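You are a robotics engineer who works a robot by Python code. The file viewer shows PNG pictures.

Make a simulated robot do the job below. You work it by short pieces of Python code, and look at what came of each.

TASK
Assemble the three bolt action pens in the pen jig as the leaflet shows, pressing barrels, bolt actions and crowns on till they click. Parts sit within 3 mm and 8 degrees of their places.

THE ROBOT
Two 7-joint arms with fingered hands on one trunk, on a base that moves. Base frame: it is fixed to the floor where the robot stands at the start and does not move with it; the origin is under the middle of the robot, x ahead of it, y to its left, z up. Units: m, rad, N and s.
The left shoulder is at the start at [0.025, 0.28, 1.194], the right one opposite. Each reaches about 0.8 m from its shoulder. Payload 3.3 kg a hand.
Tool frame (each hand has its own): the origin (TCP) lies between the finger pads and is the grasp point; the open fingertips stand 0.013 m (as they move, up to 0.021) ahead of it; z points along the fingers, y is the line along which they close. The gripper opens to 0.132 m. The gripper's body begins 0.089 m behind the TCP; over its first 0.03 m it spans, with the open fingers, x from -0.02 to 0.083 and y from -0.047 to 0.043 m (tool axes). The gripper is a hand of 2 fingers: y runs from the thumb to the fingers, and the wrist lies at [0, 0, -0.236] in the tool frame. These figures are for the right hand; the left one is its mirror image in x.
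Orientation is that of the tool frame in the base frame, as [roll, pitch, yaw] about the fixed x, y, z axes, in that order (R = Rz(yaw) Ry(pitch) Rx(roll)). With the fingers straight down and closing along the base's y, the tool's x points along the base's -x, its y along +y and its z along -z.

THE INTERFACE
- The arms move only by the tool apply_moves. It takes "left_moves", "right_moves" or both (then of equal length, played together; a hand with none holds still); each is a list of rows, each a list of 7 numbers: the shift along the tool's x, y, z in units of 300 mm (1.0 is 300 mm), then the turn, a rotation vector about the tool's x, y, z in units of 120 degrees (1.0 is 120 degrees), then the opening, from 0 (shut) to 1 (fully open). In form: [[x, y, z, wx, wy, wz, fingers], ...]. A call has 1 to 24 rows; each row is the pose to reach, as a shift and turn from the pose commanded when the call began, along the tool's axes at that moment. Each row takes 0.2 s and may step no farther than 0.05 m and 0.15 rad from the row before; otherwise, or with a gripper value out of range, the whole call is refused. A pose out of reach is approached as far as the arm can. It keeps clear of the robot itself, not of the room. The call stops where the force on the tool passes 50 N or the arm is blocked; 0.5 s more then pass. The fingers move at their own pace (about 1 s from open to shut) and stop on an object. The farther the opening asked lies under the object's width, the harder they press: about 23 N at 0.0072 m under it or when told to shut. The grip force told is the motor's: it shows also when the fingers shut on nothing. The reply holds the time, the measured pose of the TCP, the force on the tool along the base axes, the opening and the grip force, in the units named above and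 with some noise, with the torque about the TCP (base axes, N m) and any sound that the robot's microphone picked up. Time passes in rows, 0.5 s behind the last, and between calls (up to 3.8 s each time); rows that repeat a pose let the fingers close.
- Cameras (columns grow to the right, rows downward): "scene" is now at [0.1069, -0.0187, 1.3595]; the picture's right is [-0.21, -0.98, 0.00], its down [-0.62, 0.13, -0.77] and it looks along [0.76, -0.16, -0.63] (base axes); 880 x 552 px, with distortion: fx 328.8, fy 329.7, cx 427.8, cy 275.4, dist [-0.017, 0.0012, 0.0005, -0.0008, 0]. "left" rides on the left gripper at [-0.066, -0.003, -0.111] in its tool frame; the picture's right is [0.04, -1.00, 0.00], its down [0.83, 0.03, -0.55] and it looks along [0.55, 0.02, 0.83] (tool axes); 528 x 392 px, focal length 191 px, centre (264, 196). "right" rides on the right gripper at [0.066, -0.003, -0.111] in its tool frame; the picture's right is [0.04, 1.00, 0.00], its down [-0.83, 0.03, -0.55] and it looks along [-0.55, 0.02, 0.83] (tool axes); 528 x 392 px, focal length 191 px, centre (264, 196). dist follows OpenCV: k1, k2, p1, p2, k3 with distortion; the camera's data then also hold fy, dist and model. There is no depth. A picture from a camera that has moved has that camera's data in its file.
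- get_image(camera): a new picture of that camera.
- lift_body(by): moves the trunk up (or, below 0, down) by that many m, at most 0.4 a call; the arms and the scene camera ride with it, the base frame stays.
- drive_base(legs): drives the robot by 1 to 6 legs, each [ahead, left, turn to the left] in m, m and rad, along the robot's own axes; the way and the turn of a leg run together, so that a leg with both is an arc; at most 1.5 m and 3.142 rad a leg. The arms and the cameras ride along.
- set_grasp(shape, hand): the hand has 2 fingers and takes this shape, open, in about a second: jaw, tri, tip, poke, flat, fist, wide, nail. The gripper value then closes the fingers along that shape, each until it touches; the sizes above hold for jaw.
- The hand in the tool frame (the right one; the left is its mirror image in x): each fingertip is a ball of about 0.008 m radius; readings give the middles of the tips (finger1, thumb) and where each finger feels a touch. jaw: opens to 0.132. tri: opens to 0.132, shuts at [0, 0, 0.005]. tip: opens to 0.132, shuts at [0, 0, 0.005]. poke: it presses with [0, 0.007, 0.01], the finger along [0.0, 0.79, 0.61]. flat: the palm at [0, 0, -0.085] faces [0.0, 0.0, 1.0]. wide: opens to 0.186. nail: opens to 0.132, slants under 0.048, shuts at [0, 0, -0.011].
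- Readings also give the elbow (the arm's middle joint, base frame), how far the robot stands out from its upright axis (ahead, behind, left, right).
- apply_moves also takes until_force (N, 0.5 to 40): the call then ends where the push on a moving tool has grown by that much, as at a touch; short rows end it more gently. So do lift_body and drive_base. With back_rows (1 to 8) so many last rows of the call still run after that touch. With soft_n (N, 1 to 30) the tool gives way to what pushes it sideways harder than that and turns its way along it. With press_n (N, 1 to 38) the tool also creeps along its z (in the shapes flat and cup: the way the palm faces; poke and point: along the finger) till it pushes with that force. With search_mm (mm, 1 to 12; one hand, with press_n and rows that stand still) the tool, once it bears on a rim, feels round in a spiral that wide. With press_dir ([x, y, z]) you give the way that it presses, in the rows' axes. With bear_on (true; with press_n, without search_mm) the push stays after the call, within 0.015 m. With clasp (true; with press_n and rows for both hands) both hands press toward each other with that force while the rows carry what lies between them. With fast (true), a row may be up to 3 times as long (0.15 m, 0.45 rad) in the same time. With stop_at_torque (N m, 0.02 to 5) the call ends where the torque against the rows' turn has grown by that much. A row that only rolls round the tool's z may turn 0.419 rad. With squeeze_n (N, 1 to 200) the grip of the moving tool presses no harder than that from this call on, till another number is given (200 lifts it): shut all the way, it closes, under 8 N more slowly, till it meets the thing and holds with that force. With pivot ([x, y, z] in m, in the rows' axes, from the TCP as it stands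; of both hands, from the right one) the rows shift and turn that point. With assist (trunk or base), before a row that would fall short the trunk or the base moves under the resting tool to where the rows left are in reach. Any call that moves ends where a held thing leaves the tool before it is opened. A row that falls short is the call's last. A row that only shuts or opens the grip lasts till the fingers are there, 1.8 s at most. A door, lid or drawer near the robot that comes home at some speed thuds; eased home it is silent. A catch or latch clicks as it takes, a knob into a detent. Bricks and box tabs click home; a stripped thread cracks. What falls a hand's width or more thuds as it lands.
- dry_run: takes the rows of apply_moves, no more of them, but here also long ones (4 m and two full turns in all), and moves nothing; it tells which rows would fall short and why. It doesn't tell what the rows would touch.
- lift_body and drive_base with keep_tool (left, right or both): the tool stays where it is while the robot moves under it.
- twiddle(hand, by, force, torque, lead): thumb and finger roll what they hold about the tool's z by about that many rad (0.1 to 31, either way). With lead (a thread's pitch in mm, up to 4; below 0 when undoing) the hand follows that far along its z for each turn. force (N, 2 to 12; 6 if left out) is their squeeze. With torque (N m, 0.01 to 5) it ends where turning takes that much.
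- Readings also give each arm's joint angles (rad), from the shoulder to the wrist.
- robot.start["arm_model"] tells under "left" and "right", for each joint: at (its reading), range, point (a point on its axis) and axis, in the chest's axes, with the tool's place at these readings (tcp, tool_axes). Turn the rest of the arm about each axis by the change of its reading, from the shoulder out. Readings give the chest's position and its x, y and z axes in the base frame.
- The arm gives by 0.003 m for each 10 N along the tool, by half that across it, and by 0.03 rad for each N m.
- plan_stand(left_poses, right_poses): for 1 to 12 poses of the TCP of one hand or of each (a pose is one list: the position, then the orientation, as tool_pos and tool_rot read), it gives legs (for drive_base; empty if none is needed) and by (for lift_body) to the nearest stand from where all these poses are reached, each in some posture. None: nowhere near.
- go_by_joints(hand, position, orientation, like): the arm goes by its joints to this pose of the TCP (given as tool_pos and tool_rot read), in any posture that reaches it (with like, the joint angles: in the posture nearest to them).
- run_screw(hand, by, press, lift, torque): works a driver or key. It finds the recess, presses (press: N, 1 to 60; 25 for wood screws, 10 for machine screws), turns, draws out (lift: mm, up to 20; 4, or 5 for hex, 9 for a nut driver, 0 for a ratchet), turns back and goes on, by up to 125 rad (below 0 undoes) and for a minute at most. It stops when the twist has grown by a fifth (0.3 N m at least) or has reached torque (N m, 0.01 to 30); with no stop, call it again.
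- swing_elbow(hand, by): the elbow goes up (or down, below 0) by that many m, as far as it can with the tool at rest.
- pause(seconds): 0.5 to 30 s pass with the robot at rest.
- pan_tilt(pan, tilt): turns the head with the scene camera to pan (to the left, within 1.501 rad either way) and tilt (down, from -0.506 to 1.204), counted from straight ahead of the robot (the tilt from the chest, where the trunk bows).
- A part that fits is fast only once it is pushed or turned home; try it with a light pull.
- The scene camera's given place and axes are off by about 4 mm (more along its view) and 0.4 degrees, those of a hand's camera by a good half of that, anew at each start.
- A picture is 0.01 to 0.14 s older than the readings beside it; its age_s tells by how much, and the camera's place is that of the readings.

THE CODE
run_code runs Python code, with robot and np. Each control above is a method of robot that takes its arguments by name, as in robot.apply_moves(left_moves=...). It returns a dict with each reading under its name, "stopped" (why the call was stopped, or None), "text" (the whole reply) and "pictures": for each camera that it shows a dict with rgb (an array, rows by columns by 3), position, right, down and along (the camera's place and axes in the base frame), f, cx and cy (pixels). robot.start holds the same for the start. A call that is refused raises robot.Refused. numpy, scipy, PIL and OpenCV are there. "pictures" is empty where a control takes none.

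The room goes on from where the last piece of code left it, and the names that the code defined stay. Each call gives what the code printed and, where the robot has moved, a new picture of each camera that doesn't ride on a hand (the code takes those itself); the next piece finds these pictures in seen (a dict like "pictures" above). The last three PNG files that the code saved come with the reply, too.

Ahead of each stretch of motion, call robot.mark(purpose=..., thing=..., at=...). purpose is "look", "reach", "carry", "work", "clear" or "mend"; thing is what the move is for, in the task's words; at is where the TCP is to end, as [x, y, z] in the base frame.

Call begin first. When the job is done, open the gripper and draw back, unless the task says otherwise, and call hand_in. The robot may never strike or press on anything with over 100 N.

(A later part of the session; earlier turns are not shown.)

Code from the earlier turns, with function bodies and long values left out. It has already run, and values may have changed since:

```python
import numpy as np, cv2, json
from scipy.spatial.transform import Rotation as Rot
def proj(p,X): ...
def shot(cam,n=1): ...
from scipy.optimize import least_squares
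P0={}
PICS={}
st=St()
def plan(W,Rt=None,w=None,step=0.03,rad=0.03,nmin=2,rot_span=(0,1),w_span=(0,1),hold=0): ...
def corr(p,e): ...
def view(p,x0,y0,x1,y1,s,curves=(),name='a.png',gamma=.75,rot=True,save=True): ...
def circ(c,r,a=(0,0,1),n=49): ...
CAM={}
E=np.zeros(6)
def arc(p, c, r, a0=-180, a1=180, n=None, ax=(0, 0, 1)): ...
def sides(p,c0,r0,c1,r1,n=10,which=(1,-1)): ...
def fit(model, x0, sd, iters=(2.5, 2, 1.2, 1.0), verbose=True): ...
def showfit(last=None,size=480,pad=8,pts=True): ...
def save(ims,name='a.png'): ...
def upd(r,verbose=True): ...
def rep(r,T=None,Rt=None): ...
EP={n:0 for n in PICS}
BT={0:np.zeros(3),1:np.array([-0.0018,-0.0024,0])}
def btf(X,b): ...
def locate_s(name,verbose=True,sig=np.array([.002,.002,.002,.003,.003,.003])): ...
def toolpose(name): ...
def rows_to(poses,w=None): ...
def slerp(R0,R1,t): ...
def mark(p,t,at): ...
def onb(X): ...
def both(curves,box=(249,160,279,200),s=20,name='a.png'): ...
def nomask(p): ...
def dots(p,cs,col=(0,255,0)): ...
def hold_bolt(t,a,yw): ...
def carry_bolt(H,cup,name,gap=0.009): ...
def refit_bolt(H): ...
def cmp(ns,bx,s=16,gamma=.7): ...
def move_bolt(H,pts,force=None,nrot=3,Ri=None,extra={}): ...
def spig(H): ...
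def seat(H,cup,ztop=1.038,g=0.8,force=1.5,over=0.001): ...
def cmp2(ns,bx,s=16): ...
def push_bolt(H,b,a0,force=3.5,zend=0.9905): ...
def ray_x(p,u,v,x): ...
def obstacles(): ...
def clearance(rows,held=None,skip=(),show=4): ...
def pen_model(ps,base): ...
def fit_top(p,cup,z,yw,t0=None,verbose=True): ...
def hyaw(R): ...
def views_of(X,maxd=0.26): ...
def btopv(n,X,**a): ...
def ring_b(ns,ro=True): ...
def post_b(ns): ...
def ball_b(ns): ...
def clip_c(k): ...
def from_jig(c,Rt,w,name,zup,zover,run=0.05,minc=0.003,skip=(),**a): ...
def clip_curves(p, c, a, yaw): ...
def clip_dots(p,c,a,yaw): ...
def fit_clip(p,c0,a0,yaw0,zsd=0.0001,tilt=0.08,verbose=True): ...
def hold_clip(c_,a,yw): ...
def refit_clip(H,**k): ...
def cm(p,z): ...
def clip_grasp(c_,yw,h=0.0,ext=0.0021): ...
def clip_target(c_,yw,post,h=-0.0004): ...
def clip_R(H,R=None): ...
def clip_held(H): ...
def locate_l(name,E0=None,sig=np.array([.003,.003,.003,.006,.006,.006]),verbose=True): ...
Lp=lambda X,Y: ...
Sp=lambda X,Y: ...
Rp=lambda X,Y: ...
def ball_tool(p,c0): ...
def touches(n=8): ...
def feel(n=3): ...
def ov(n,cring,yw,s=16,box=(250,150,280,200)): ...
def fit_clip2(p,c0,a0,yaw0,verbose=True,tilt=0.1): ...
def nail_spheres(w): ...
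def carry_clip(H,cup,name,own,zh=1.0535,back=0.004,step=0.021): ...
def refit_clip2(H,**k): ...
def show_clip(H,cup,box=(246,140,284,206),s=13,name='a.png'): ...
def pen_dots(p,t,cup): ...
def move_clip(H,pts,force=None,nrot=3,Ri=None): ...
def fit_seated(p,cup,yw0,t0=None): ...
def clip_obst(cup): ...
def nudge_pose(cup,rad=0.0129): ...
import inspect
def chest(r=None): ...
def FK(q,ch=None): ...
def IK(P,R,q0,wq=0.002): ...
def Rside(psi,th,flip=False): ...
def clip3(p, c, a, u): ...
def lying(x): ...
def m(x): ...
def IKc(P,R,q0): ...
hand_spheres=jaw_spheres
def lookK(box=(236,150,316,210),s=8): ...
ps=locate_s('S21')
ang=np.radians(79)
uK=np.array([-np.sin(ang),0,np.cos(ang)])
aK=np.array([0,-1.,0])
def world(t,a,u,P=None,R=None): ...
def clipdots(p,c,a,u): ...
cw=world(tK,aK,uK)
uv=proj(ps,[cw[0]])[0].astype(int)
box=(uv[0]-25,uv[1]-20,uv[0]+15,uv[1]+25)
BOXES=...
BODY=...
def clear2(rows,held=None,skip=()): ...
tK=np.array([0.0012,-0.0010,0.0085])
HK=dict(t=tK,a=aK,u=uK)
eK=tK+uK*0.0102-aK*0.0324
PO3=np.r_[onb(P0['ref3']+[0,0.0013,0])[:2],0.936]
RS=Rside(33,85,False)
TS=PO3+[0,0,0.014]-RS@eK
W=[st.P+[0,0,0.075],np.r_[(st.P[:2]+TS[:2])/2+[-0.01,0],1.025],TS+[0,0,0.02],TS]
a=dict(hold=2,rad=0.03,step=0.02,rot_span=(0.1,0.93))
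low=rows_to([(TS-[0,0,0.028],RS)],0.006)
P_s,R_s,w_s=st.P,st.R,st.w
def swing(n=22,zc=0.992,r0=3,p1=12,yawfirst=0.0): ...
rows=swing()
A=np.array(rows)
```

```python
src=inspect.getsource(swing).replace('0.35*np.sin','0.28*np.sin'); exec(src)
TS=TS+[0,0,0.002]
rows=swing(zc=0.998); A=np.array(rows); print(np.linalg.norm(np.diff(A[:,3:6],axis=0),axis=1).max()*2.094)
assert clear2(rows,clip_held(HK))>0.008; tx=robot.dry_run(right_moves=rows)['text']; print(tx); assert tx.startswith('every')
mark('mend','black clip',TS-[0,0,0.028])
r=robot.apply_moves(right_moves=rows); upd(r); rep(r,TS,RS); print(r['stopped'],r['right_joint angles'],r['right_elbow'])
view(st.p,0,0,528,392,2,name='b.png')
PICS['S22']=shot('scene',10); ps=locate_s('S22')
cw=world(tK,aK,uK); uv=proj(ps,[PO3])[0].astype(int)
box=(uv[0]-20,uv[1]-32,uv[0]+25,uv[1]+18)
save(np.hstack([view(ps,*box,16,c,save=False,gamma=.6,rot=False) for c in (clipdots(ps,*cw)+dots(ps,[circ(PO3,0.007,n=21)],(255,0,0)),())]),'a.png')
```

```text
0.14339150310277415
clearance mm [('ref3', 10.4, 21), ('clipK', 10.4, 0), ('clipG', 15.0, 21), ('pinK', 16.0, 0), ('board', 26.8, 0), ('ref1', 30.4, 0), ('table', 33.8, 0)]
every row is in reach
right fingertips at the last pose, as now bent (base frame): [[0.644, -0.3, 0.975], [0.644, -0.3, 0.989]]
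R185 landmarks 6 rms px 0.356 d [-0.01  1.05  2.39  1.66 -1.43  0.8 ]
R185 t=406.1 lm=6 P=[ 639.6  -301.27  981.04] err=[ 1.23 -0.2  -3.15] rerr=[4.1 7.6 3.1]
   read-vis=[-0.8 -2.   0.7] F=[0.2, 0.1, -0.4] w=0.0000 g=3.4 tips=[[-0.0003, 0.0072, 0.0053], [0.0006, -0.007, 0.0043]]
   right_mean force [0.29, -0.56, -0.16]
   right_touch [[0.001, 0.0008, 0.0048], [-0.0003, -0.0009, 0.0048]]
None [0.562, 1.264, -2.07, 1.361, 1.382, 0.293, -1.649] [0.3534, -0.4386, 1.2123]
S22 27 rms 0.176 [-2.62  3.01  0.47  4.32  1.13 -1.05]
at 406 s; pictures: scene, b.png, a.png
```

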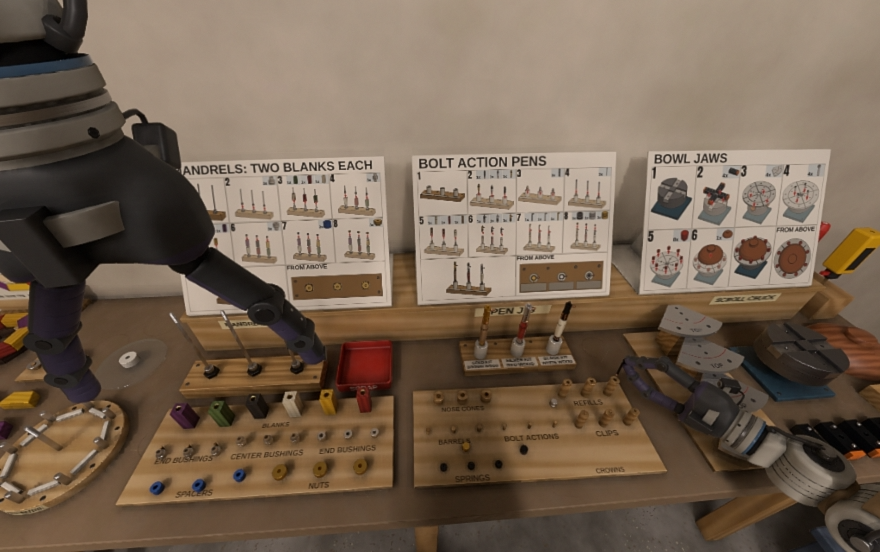

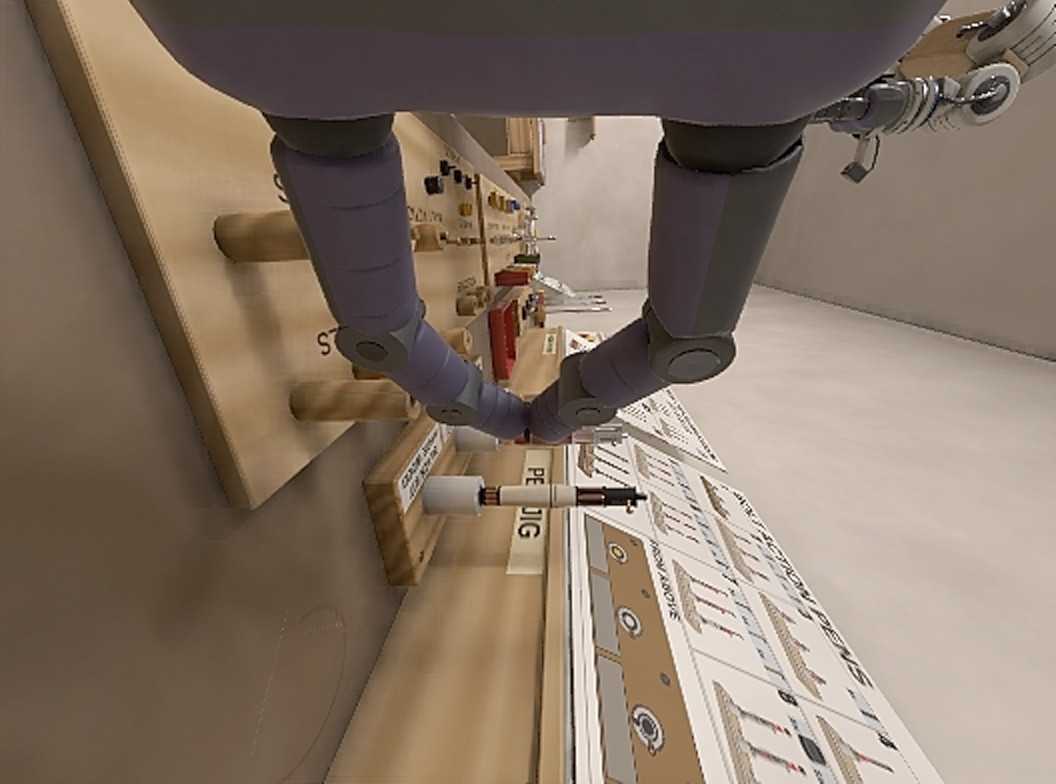

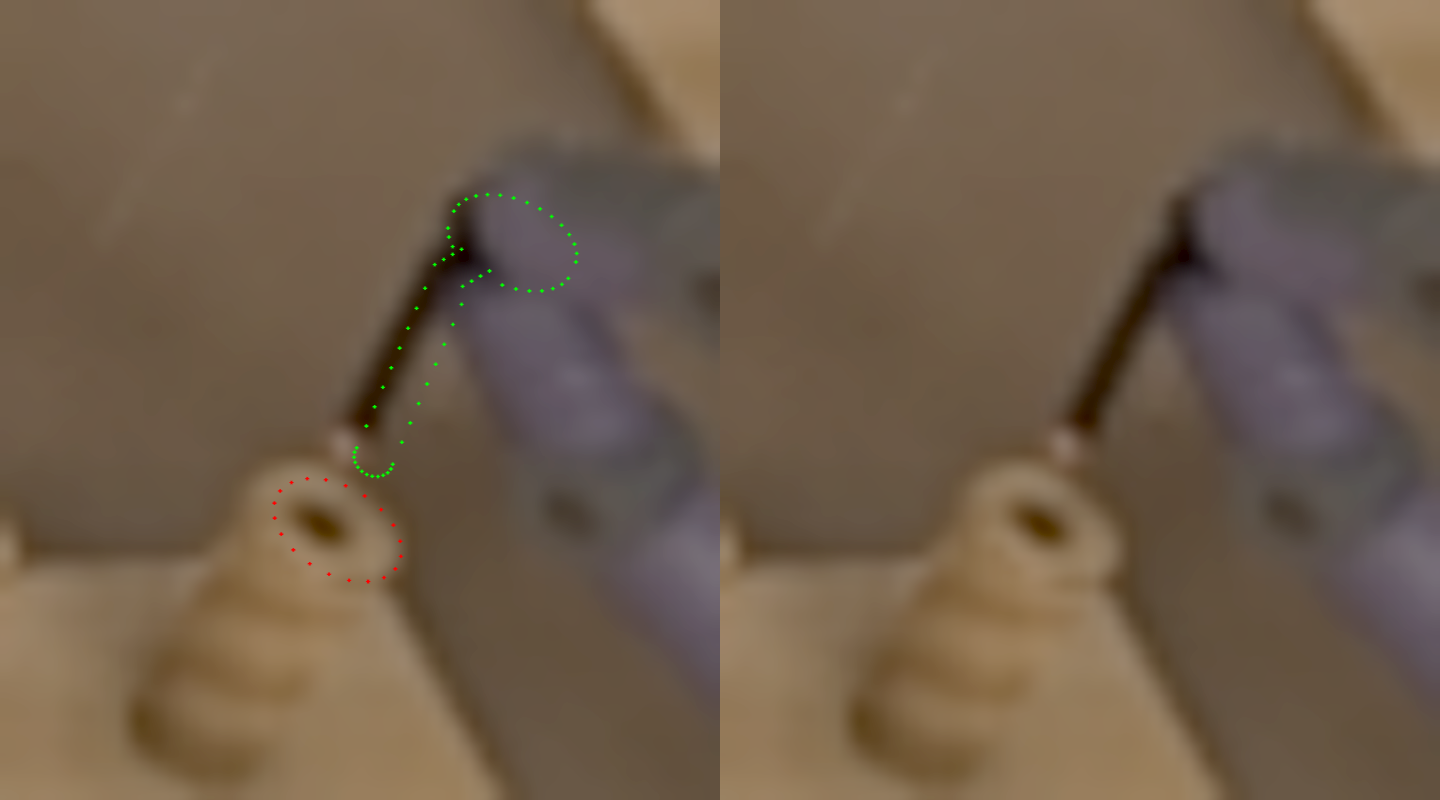

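```python
vs=views_of(np.r_[P0['ref3'][:2],0.936],0.2); print(vs[-60:])
def post_m(ns):
    def m(x):
        out=[]
        for n in ns:
            p=CAM[n]; c=btf(x[:3],BT[EP[n]]); b=np.r_[c[:2],0.891]
            out+=[(p,arc(p,c,x[3],95,265,10)),(p,arc(p,c,x[4],-180,170,14))]+[(p,s) for s in sides(p,b+[0,0,0.004],x[3],c-[0,0,0.002],x[3],8)]
        return out
    return m
ns=['R170','R148','R162','R147','R141','R174']
x3=fit(post_m(ns),list(P0['ref3'][:2]+[0,0.0013])+[0.936,0.008,0.003],[.002,.002,.002,.001,.001]); print(onb(x3[:3])*1000)
save(showfit(size=300,pad=4),'a.png')
view(st.p,255,160,395,215,10,name='b.png',gamma=.6)
```

```text
[('R49', 157, 133, 68), ('R50', 157, 133, 68), ('R51', 157, 130, 69), ('R52', 157, 131, 69), ('R58', 151, -177, 75), ('R59', 150, -175, 76), ('R60', 150, -175, 76), ('R66', 159, -128, 66), ('R67', 159, -129, 67), ('R68', 160, -129, 67), ('R69', 160, -129, 67), ('R137', 167, 156, 43), ('R138', 164, 156, 44), ('R139', 164, 156, 44), ('R140', 166, 156, 45), ('R147', 178, 168, 45), ('R148', 162, 168, 39), ('R149', 162, 167, 39), ('R150', 162, 167, 39), ('R151', 161, 167, 39), ('R152', 161, 167, 39), ('R153', 161, 167, 40), ('R154', 163, 168, 40), ('R155', 162, 168, 40), ('R156', 163, 167, 40), ('R157', 162, 167, 40), ('R158', 163, 167, 40), ('R159', 163, 168, 40), ('R160', 163, 168, 40), ('R161', 164, 168, 40), ('R162', 168, 168, 42), ('R170', 160, -166, 40), ('R171', 160, -167, 39), ('R172', 161, -167, 40), ('R173', 161, -167, 40), ('R174', 166, -167, 42), ('R179', 193, 147, 48), ('R180', 194, 146, 48), ('R184', 173, 135, 43), ('R185', 150, -114, 23)]
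fit [ 642.47 -285.28  935.96    7.89    3.01] sd [0.12 0.03 0.11 0.03 0.04] n 186 med|r| 0.2
[ 640.7011 -287.7127  935.9552]
at 406 s; pictures: a.png, b.png
```

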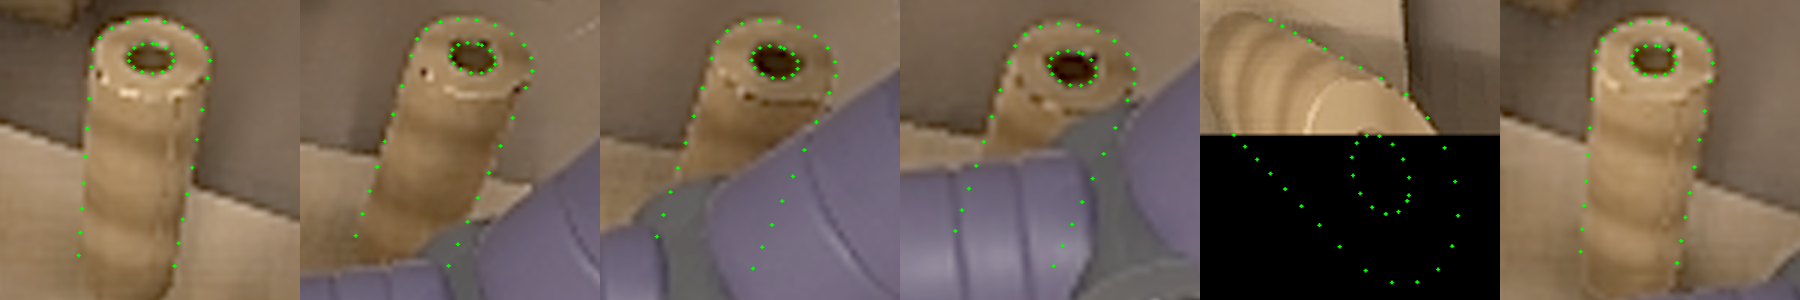

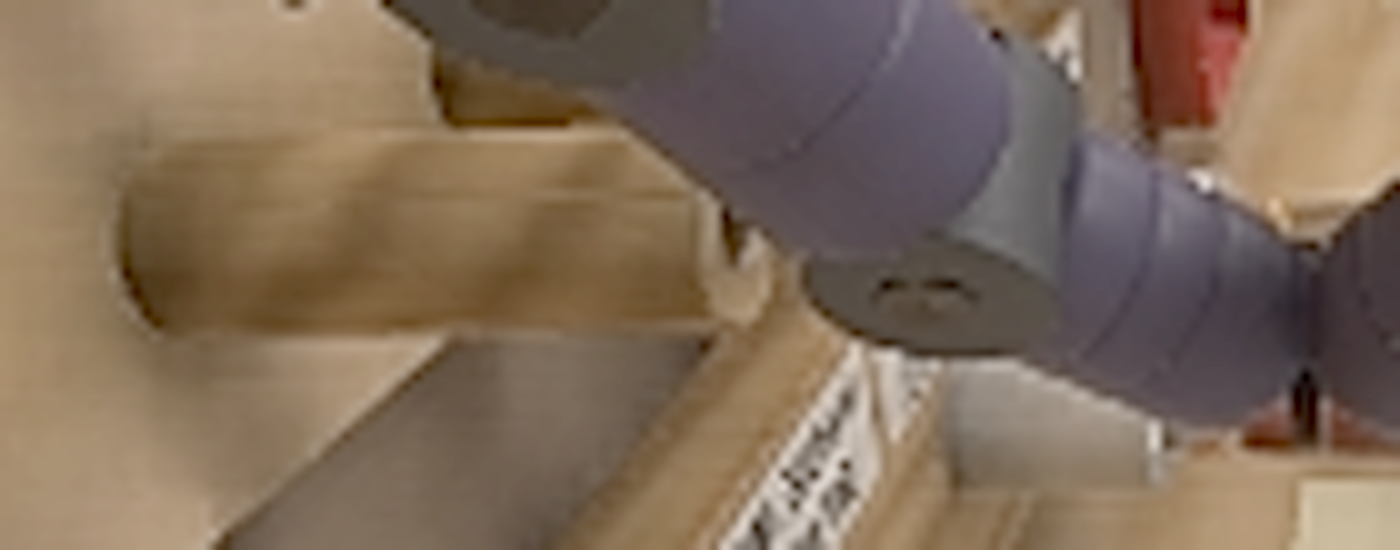

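```python
PO3=onb(x3[:3])
def relocate_post(name,verbose=True,ztop=0.925):
    # kinematic camera pose, shifted so that the post fits
    p0=corr(PICS[name],E); q=nomask(p0)
    def m(x):
        c=PO3+x; b=np.r_[c[:2],c[2]-0.0453]
        s1=sides(q,b+[0,0,0.003],0.0079,np.r_[c[:2],ztop],0.0079,10)
        return [(q,s) for s in s1]+[(q,arc(q,b,0.0079,-70,70,10))]
    d=fit(m,np.zeros(3),[.002,.002,.002],iters=(3,2,1.2,1),verbose=verbose)
    p=dict(p0); p['position']=p0['position']-d; return p,d
p5,d5=relocate_post('R185'); print(CAM['R185']['position']*1000,p5['position']*1000)
cur=dots(p5,[circ(PO3,0.0079,n=31),circ(PO3,0.003,n=13),arc(p5,np.r_[PO3[:2],0.8907],0.0079,-90,90)]+sides(p5,np.r_[PO3[:2],0.8907],0.0079,PO3,0.0079))
im1=view(p5,255,160,395,215,10,cur,save=False,gamma=.6)
im2=np.hstack([view(CAM[n],252,164,276,196,20,save=False,gamma=.5) for n in ('R183','R184','R185')])
save([im1,im2],'a.png')
```

```text
fit [-0.05 -2.69  0.24] sd [0.4  0.9  0.77] n 29 med|r| 0.1
[ 583.4786 -416.9273  993.6633] [ 583.5614 -416.841   993.6204]
at 406 s; pictures: a.png
```

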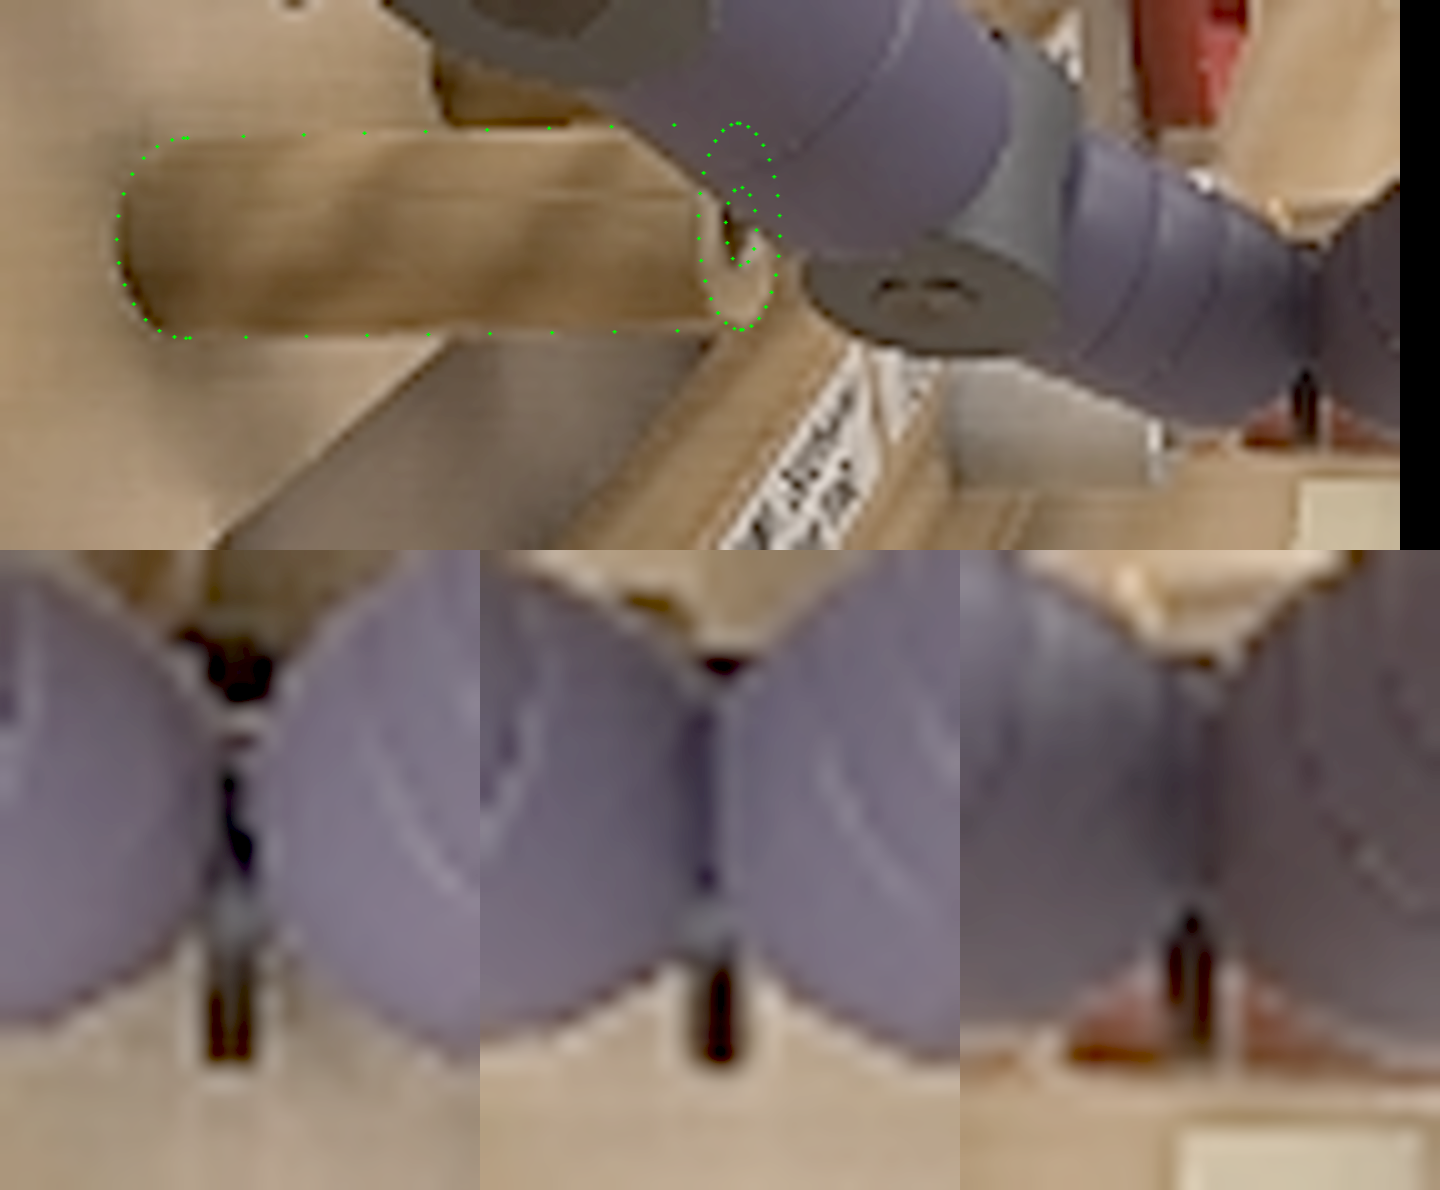

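```python
def unK(x):
    R=Rot.from_rotvec(x[3:6]).as_matrix(); return x[:3],R@aK,R@uK
TP={n:toolpose(n) for n in ('R184','R185')}
def ring_pts(c,a,u):
    v=np.cross(a,u); t=np.radians(np.linspace(0,360,73))[:,None]; return c-a*0.00075+0.0064*(np.cos(t)*u+np.sin(t)*v)
def hand_feats(p,c,a,u):
    v=np.cross(a,u); uv=proj(p,ring_pts(c,a,u)); i=np.argmin(uv[:,1])
    cr=proj(p,[c-a*0.00075+0.0109*u+s*0.0017*v for s in (1,-1)]); j=np.argmax(cr[:,1])
    return np.r_[uv[i],cr[j]]
crop=lambda X,Y:(276-X/20-.5,196-Y/20-.5)
HF={'R184':np.r_[crop(240,516),crop(243,104)],'R185':np.r_[crop(232,510),crop(234,104)]}
def darkline(p,uv0,uv1,n=9,hw=2.0):
    from scipy.ndimage import map_coordinates
    g=p['rgb'].astype(float).mean(2); d=(uv1-uv0)/np.linalg.norm(uv1-uv0); nn=np.array([-d[1],d[0]]); out=[]
    for t in np.linspace(0,1,n):
        c=uv0+(uv1-uv0)*t; s=np.linspace(-hw,hw,41); I=map_coordinates(g,[c[1]+s*nn[1],c[0]+s*nn[0]],order=3)
        w=np.clip(min(I[0],I[-1])-I,0,None)**2; out.append(c+nn*(w@s)/w.sum())
    return np.array(out)
s22=CAM['S22']; s21=CAM['S21']
b22=np.array([proj(s22,[onb(P0['ref3']+[0,0.0013,0])*[1,1,0]+[0,0,0.936]])[0].astype(int)+[-20,-32]])[0]
c22=lambda X,Y:b22+np.array([X,Y])/16-0.5
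L22=darkline(s22,c22(425,290),c22(362,410)); ball22=c22(345,444); hole22=c22(320,523)
print('hole residual px',hole22-proj(s22,[PO3])[0])
b21=proj(s21,[world(np.array([0.0003,-0.0003,0.0055])+aK*0.00075,aK,uK,*TP['R184'])[0]])[0].astype(int)+[-25,-20]
c21=lambda X,Y:b21+np.array([X,Y])/16-0.5
L21=darkline(s21,c21(240,497),c21(215,545),4); ball21=c21(199,572)
def res(z):
    x=z[:6]; t,a,u=unK(x); rr=[]
    for n in HF: rr+=list((hand_feats(CAM[n],*world(t,a,u,*TP[n]))-HF[n])/np.array([.2,.3,.4,.3]))
    for p,n,L,b,dP,off in ((s22,'R185',L22,ball22,z[6:9],hole22-proj(s22,[PO3])[0]),(s21,'R184',L21,ball21,z[9:12],0)):
        c,aw,uw=world(t,a,u,TP[n][0]+dP,TP[n][1]); e=proj(p,[c+0.0102*uw,c+0.0102*uw-0.0324*aw])+off; d=(e[1]-e[0])/np.linalg.norm(e[1]-e[0])
        rr+=list(((L-e[0])@np.array([-d[1],d[0]]))/0.25)+list((b-e[1])/0.35)
    rr+=list(z[6:9]/0.0005)+list(z[9:12]/0.0012)+list((x[:3]-[0.0012,-0.001,0.0085])/0.0015)+list(x[3:6]/[0.06,0.2,0.06])
    return np.array(rr)
s=least_squares(res,np.r_[tK,np.zeros(9)],x_scale=1e-3); print((s.x*1000).round(2),np.round(s.fun,1))
Cv=np.linalg.inv(s.jac.T@s.jac)
def ballw(z):
    c,aw,uw=world(*unK(z[:6]),TP['R185'][0]+z[6:9],TP['R185'][1]); return c+0.0102*uw-0.0324*aw
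J=np.array([(ballw(s.x+1e-5*e)-ballw(s.x))/1e-5 for e in np.eye(12)]).T
print('ball-hole mm',(ballw(s.x)-PO3)*1000,'sd',np.sqrt(np.diag(J@Cv@J.T))*1000)
zK=s.x.copy(); tK2,aK2,uK2=unK(zK); cw=world(tK2,aK2,uK2,st.P+zK[6:9],st.R); print('axis',cw[1],'tab dir',np.degrees(np.arctan2(cw[2][1],cw[2][0])))
save(np.hstack([view(s22,b22[0],b22[1],b22[0]+45,b22[1]+50,16,clipdots(s22,*cw)+dots(s22,[circ(PO3,0.0079,n=21),circ(PO3,0.003,n=11)],(255,0,0))+[(L22,(0,0,255),'dots')],save=False,gamma=.6,rot=False),view(st.p,252,160,288,200,20,clipdots(st.p,*world(tK2,aK2,uK2)),save=False,gamma=.5)]))
```

```text
hole residual px [ 0.0006 -0.1801]
[  1.18  -0.68   8.79  45.73 139.85 -18.23  -0.4    0.02  -0.26   0.57   1.21  -0.27] [ 1.3  0.4  0.   0.4 -0.7 -0.6 -1.1  0.4 -0.6 -0.3 -0.   0.3  0.   0.2 -0.2 -0.  -0.4 -1.3  0.5 -0.  -0.2 -0.1 -0.2 -1.1 -0.3 -0.8  0.  -0.5  0.5  1.  -0.2
 -0.   0.2  0.2  0.8  0.7 -0.3]
ball-hole mm [ 2.9746 -1.0204 12.0353] sd [0.469  0.4652 0.5004]
axis [0.0319 0.0373 0.9988] tab dir 104.2609867953893
at 406 s; pictures: a.png
```

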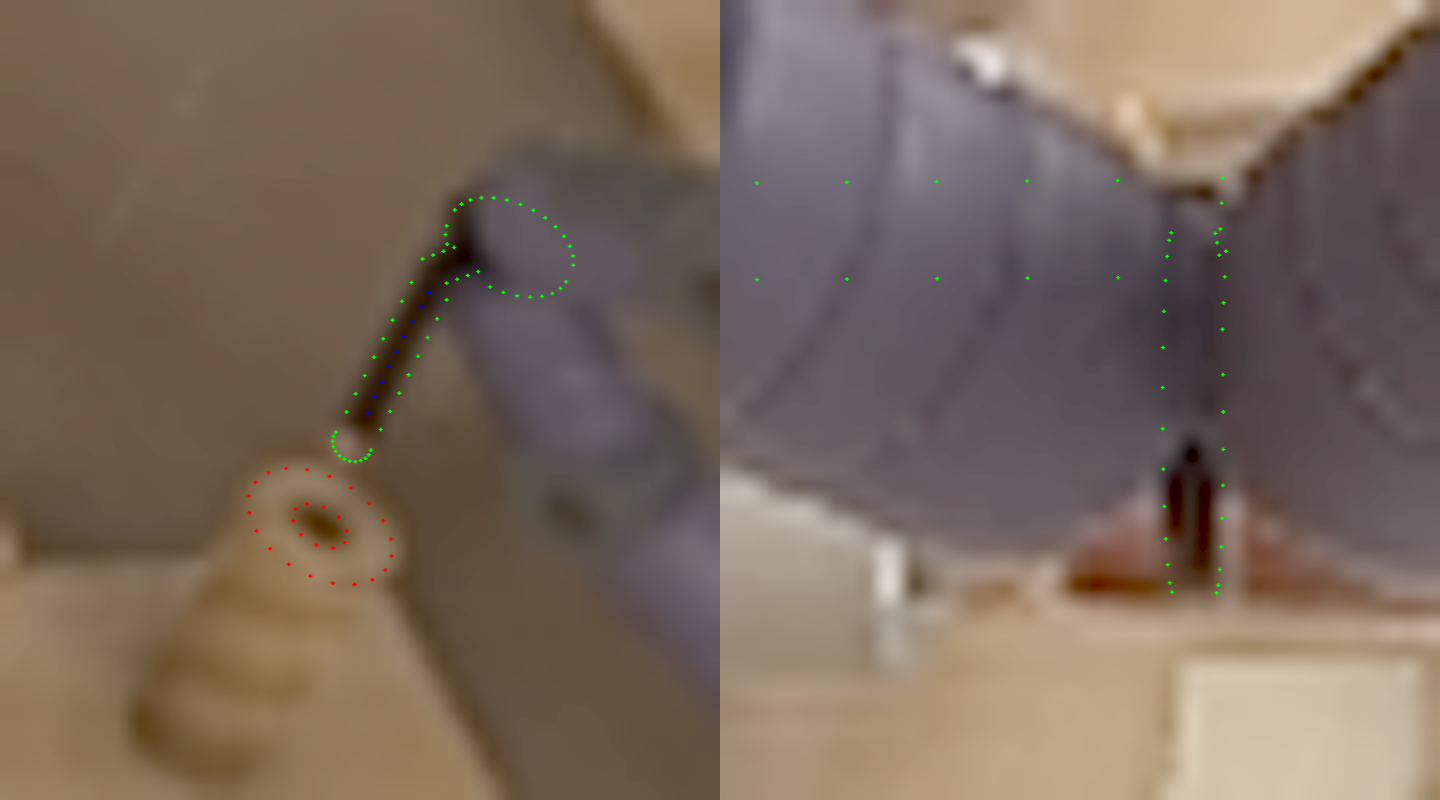

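```python
HK=dict(t=tK2,a=aK2,u=uK2); eK=tK2+0.0102*uK2-0.0324*aK2; dS=zK[6:9].copy()
def ball_now(): return st.P+dS+st.R@eK
RS=st.R.copy(); b0=ball_now(); tgt=PO3+[0,0,0.004]; D=tgt-b0; D[:2]*=0.9
poses=[(st.P+np.r_[D[:2]*a_,D[2]*b_],RS) for a_,b_ in ((0.5,0.25),(0.9,0.6),(1,0.9),(1,1),(1,1))]
rows=rows_to(poses,0.0); print(robot.dry_run(right_moves=rows_to([(st.P+D-[0,0,0.018],RS)],0.0))['text'])
mark('mend','black clip',st.P+D-[0,0,0.016])
r=robot.apply_moves(right_moves=rows); upd(r); rep(r,poses[-1][0],RS); print(r['stopped'],r['right_joint angles'])
def checkpost(sn):
    p5,d5=relocate_post(st.name,ztop=0.917); print('post fit - landmark fit',(p5['position']-st.p['position'])*1000)
    print('ball-hole',(ball_now()-PO3)*1000)
    PICS[sn]=shot('scene',10); s_=locate_s(sn,verbose=False); cw=world(tK2,aK2,uK2,st.P+dS,st.R); bx=(b22[0]+5,b22[1]+10,b22[0]+40,b22[1]+48)
    save(np.hstack([view(s_,*bx,16,c,save=False,gamma=.6,rot=False) for c in (clipdots(s_,*cw)+dots(s_,[circ(PO3,0.0079,n=21),circ(PO3,0.003,n=11)],(255,0,0)),())]+[view(st.p,252,161,276,199,16,clipdots(st.p,*world(tK2,aK2,uK2)),save=False,gamma=.5)]))
checkpost('S23')
```

```text
every row is in reach
right fingertips at the last pose, as now bent (base frame): [[0.64, -0.3, 0.949], [0.641, -0.3, 0.963]]
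R186 landmarks 5 rms px 0.226 d [-0.18  1.83 -0.7  -0.48  0.4   1.43]
R186 t=407.3 lm=5 P=[ 636.39 -301.66  973.83] err=[-0.53 -1.32  0.82] rerr=[-2.4  0.3  0.8]
   read-vis=[ 0.5 -0.1 -0.4] F=[0.2, -0.3, -0.3] w=0.0000 g=2.9 tips=[[-0.0003, 0.0072, 0.0053], [0.0006, -0.007, 0.0043]]
   right_touch [[-0.0002, 0.0016, 0.0049], [-0.0003, -0.0011, 0.0048]]
None [0.443, 1.257, -1.915, 1.354, 1.342, 0.326, -1.672]
fit [ 1.72 -0.81 -0.39] sd [0.43 0.91 0.74] n 30 med|r| 0.2
post fit - landmark fit [0.2257 0.7127 0.1004]
ball-hole [-0.2517 -1.4932  4.7939]
at 407 s; pictures: scene, a.png
```

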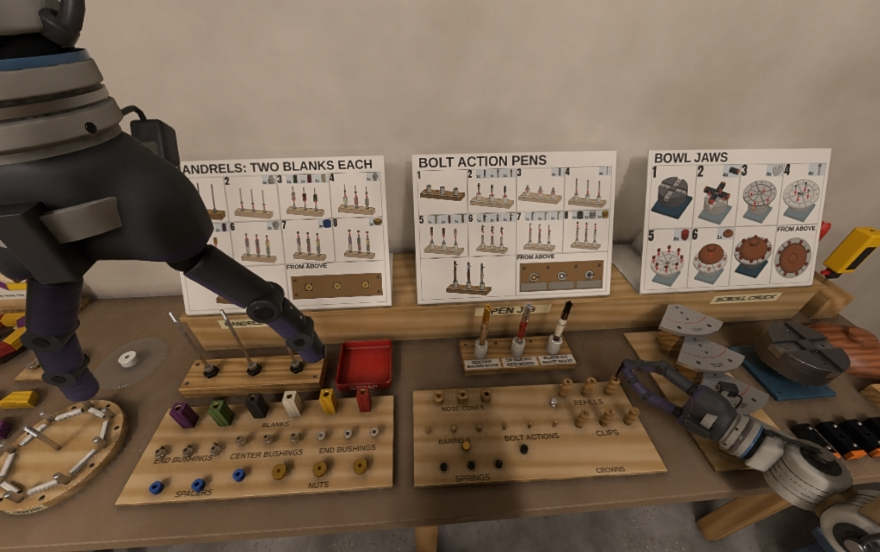

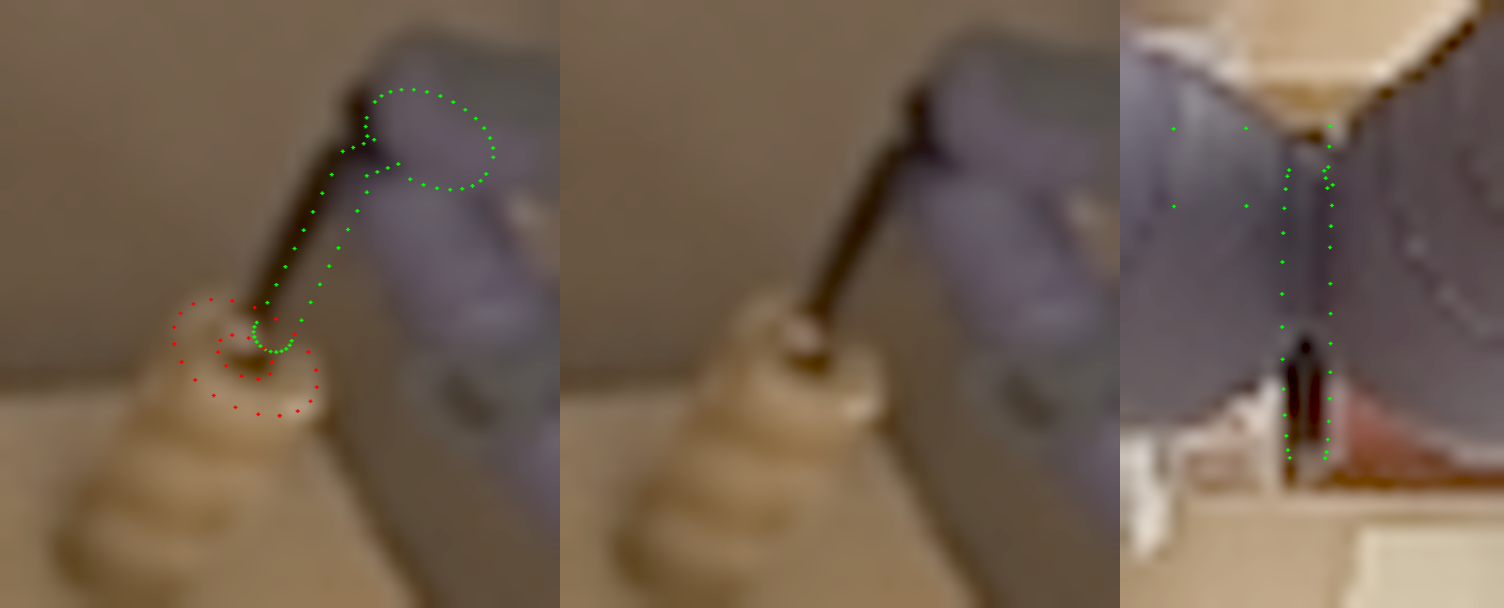

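```python
def fuse(sn,ballpx=None,top=0.002,bot=0.026):
    s_=CAM[sn]; p5,d5=relocate_post(st.name,verbose=False,ztop=0.917); Pp=st.P+(p5['position']-st.p['position'])
    los=PO3-p5['position']; los/=np.linalg.norm(los); e1=np.cross(los,[0,0,1]); e1/=np.linalg.norm(e1); e2=np.cross(los,e1)
    dP=np.zeros(3)
    for it in range(3):
        c,aw,uw=world(tK2,aK2,uK2,Pp+dS+dP,st.R); e=proj(s_,[c+0.0102*uw-0.007*aw,c+0.0102*uw-bot*aw]); L=darkline(s_,e[0],e[1],hw=2.2)
        def f(d):
            c,aw,uw=world(tK2,aK2,uK2,Pp+dS+d,st.R); e=proj(s_,[c+0.0102*uw,c+0.0102*uw-0.0324*aw])+[0,-0.18]; t=(e[1]-e[0])/np.linalg.norm(e[1]-e[0])
            return np.r_[((L-e[0])@np.array([-t[1],t[0]]))/0.35,[] if ballpx is None else (ballpx-e[1])/0.4,d@los/0.0015,d@e1/0.0003,d@e2/0.0004]
        s=least_squares(f,dP,x_scale=1e-3); dP=s.x
    print('res',s.fun.round(1)); P=Pp+dP; print('TCP fused',P*1000,'ball-hole',(P+dS+st.R@eK-PO3)*1000); return P
Pf=fuse('S23',np.array([b22[0]+5,b22[1]+10])+np.array([245,332])/16-0.5)
```

```text
res [-0.2 -0.1 -0.   0.   0.1  0.   0.1  0.  -0.2 -0.8  0.4  1.1 -0.2  0.2]
TCP fused [ 637.2287 -299.5148  973.2936] ball-hole [0.5877 0.6563 4.2555]
at 407 s; pictures: none, as the robot has not moved
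```

```python
D=np.array([-0.0005,-0.0005,-0.0070]); Rc=st.R.copy()
poses=[(st.P+np.r_[D[:2]*a_,D[2]*b_],Rc) for a_,b_ in ((1,0.1),(1,0.25),(1,0.45),(1,0.7),(1,1))]
r=robot.apply_moves(right_moves=rows_to(poses,0.0),until_force=3); upd(r); rep(r,poses[-1][0],Rc); print(r['stopped'],r['right_joint angles'])
checkpost('S24'); Pf=fuse('S24',bot=0.022)
```

```text
R187 landmarks 5 rms px 0.282 d [-1.01  0.04 -0.87 -0.93  0.9   0.26]
R187 t=408.8 lm=5 P=[ 635.32 -303.56  967.02] err=[-0.57 -1.39  0.19] rerr=[ 0.3  0.9 -0.1]
   read-vis=[0.9 0.2 0.3] F=[-0.3, 0.0, 0.1] w=0.0000 g=3.3 tips=[[-0.0003, 0.0072, 0.0053], [0.0006, -0.007, 0.0043]]
   right_touch [[0.0003, 0.0011, 0.0044], [-0.0001, -0.001, 0.0046]]
None [0.311, 1.246, -1.735, 1.332, 1.292, 0.374, -1.684]
fit [-0.22 -0.87 -0.78] sd [0.47 0.96 0.72] n 30 med|r| 0.2
post fit - landmark fit [ 0.5319  1.5637 -0.3127]
ball-hole [-1.3496 -3.3779 -2.0158]
res [ 0.2 -0.  -0.1  0.   0.1  0.2  0.2  0.  -0.2  1.   0.1 -0.1]
TCP fused [ 636.4603 -300.7471  966.314 ] ball-hole [-0.2084 -0.5673 -2.7245]
at 409 s; pictures: scene, a.png
```

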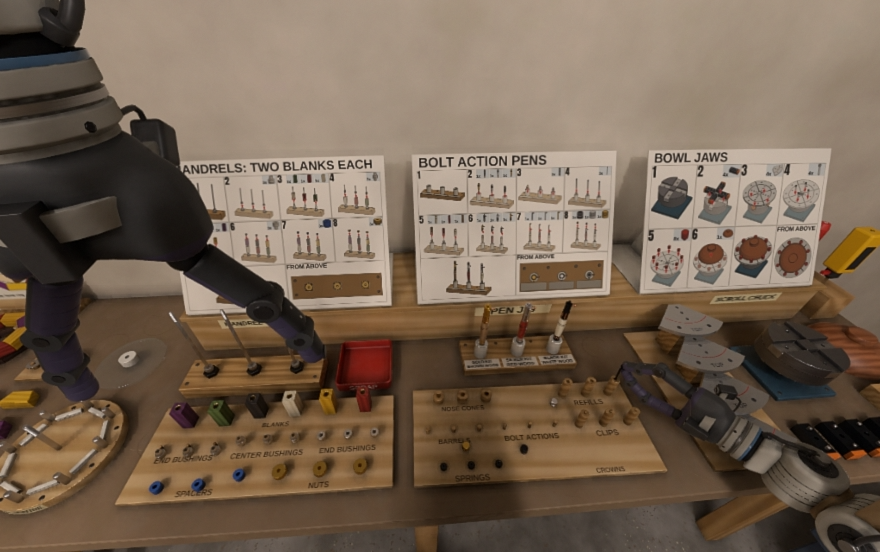

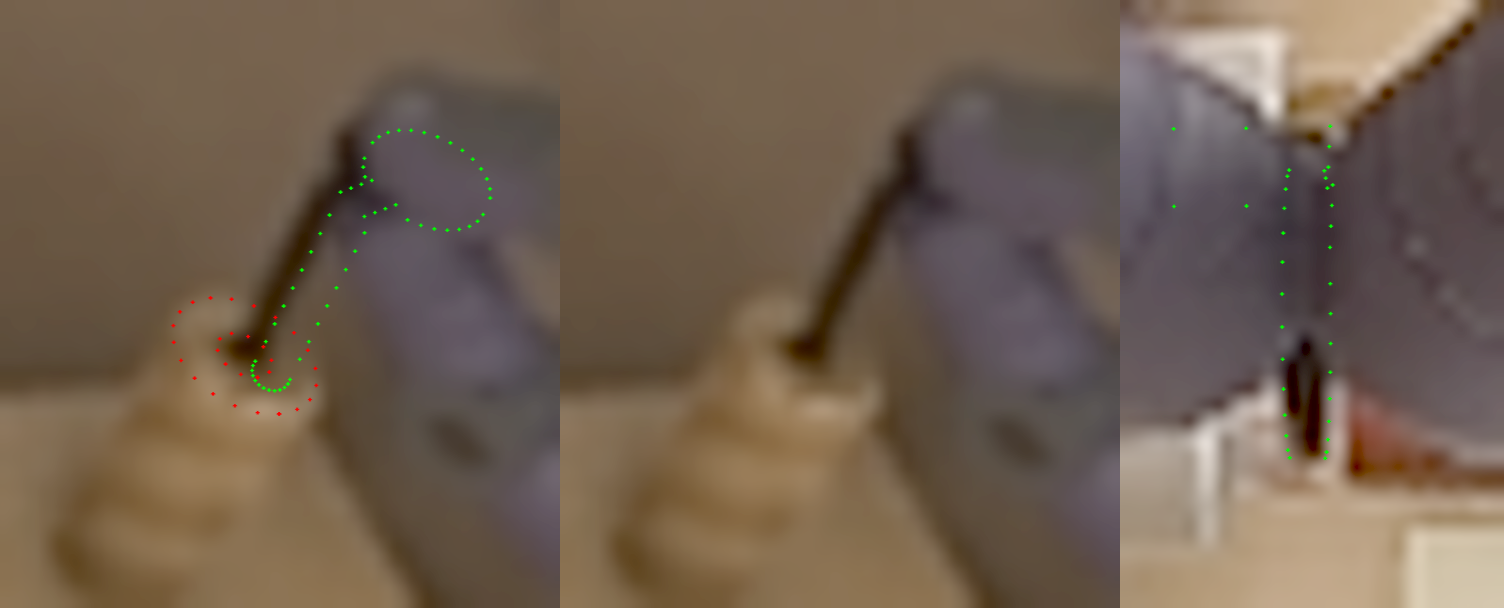

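```python
D=np.array([0.0004,0.0009,-0.0085]); Rc=st.R.copy(); P0_=st.P.copy()
poses=[(P0_+D*b_,Rc) for b_ in (0.2,0.45,0.75,1)]
r=robot.apply_moves(right_moves=rows_to(poses,0.0),until_force=3); upd(r); rep(r,poses[-1][0],Rc); print(r['stopped'],r['right_joint angles'])
checkpost('S25'); 
td=np.radians(284); away=np.array([np.cos(td),np.sin(td),0])
rows=rows_to([(st.P,Rc)],0.0055)+rows_to([(st.P+away*d,Rc) for d in (0.002,0.005,0.009,0.013,0.017,0.021)],0.0055)
clear2(rows,skip=('ref3',)); print(robot.dry_run(right_moves=rows)['text'])
```

```text
R188 landmarks 3 rms px 0.265 d [ 0.1   2.34 -1.25 -0.97  0.51  0.6 ]
R188 t=409.9 lm=3 P=[ 636.77 -302.72  958.85] err=[ 1.05 -0.07  0.32] rerr=[ 0.  -0.8  1.1]
   read-vis=[ 0.1  1.2 -1. ] F=[-0.9, -0.2, -1.1] w=0.0000 g=3.4 tips=[[-0.0003, 0.0072, 0.0053], [0.0006, -0.007, 0.0043]]
   right_touch [[-0.0006, 0.0016, 0.0046], [-0.0002, -0.0012, 0.0049]]
None [0.241, 1.213, -1.635, 1.288, 1.265, 0.403, -1.682]
fit [ 3.17  0.5  -1.11] sd [0.44 0.95 0.65] n 27 med|r| 0.18
post fit - landmark fit [-0.5246 -0.2762  1.043 ]
ball-hole [  0.111   -2.5391 -10.1887]
clearance mm [('pl3', 4.6, 6), ('pl4', 10.6, 6), ('clipG', 11.8, 0), ('board', 14.1, 0), ('table', 20.6, 0), ('pl2', 27.2, 6), ('ref2', 42.6, 0)]
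every row is in reach
right fingertips at the last pose, as now bent (base frame): [[0.645, -0.32, 0.951], [0.646, -0.319, 0.965]]
at 410 s; pictures: scene, a.png
```

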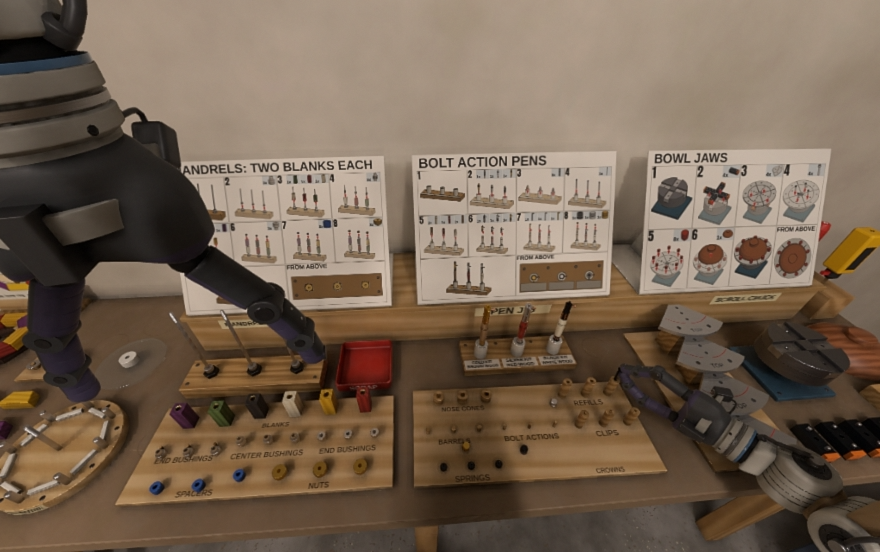

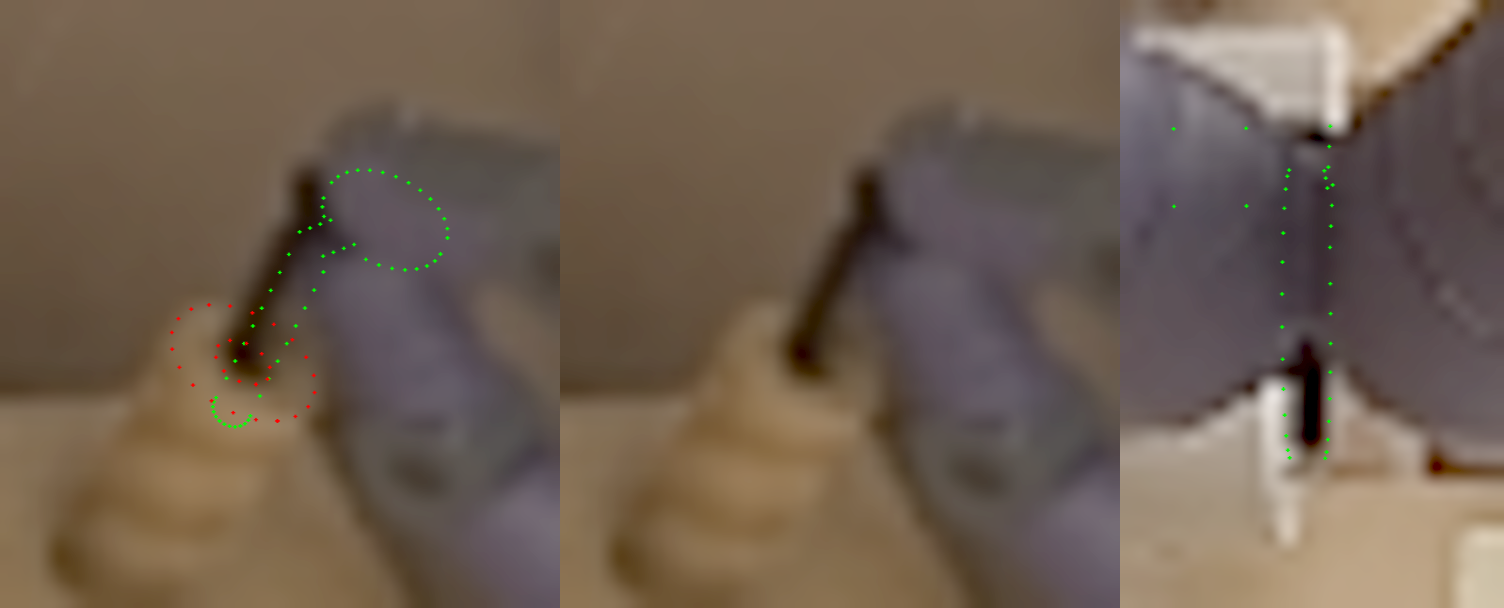

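```python
P0_=st.P.copy(); Rc=st.R.copy(); ds=(0.002,0.005,0.009,0.013,0.017,0.021)
poses=[(P0_+away*d,Rot.from_euler('z',-np.radians(4)*d/0.021).as_matrix()@Rc) for d in ds]
rows=rows_to([(P0_,Rc)],0.0055)+rows_to(poses,0.0055)
assert clear2(rows,skip=('ref3',))>0.008; tx=robot.dry_run(right_moves=rows)['text']; assert tx.startswith('every'),tx
mark('mend','black clip',poses[-1][0])
r=robot.apply_moves(right_moves=rows); st.w=0.0055; upd(r); rep(r,*poses[-1]); print(r['stopped'],r['right_joint angles'])
PICS['S26']=shot('scene',10); s_=locate_s('S26'); bx=(b22[0]+5,b22[1]+10,b22[0]+45,b22[1]+48)
save(np.hstack([view(s_,*bx,16,save=False,gamma=.6,rot=False),view(st.p,245,160,345,236,8,save=False,gamma=.5)]))
```

```text
clearance mm [('clipG', 11.8, 0), ('pl3', 12.6, 6), ('board', 14.1, 0), ('pl4', 14.9, 6), ('table', 20.6, 0), ('pl2', 31.9, 0), ('ref2', 42.6, 0)]
R189 t=412.3 lm=4 P=[ 641.84 -321.63  957.36] err=[-0.01  1.47 -1.48] rerr=[ 4.2 -1.3  2. ]
   read-vis=[ 0.5 -0.9  0.2] F=[0.2, -0.2, 0.0] w=0.0045 g=0.1 tips=[[0.0005, 0.0114, 0.0062], [0.0003, -0.0128, 0.0052]]
None [0.162, 1.204, -1.536, 1.251, 1.265, 0.38, -1.653]
S26 26 rms 0.175 [-2.71  2.74  0.67  3.74  1.26 -1.31]
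at 412 s; pictures: scene, a.png
```

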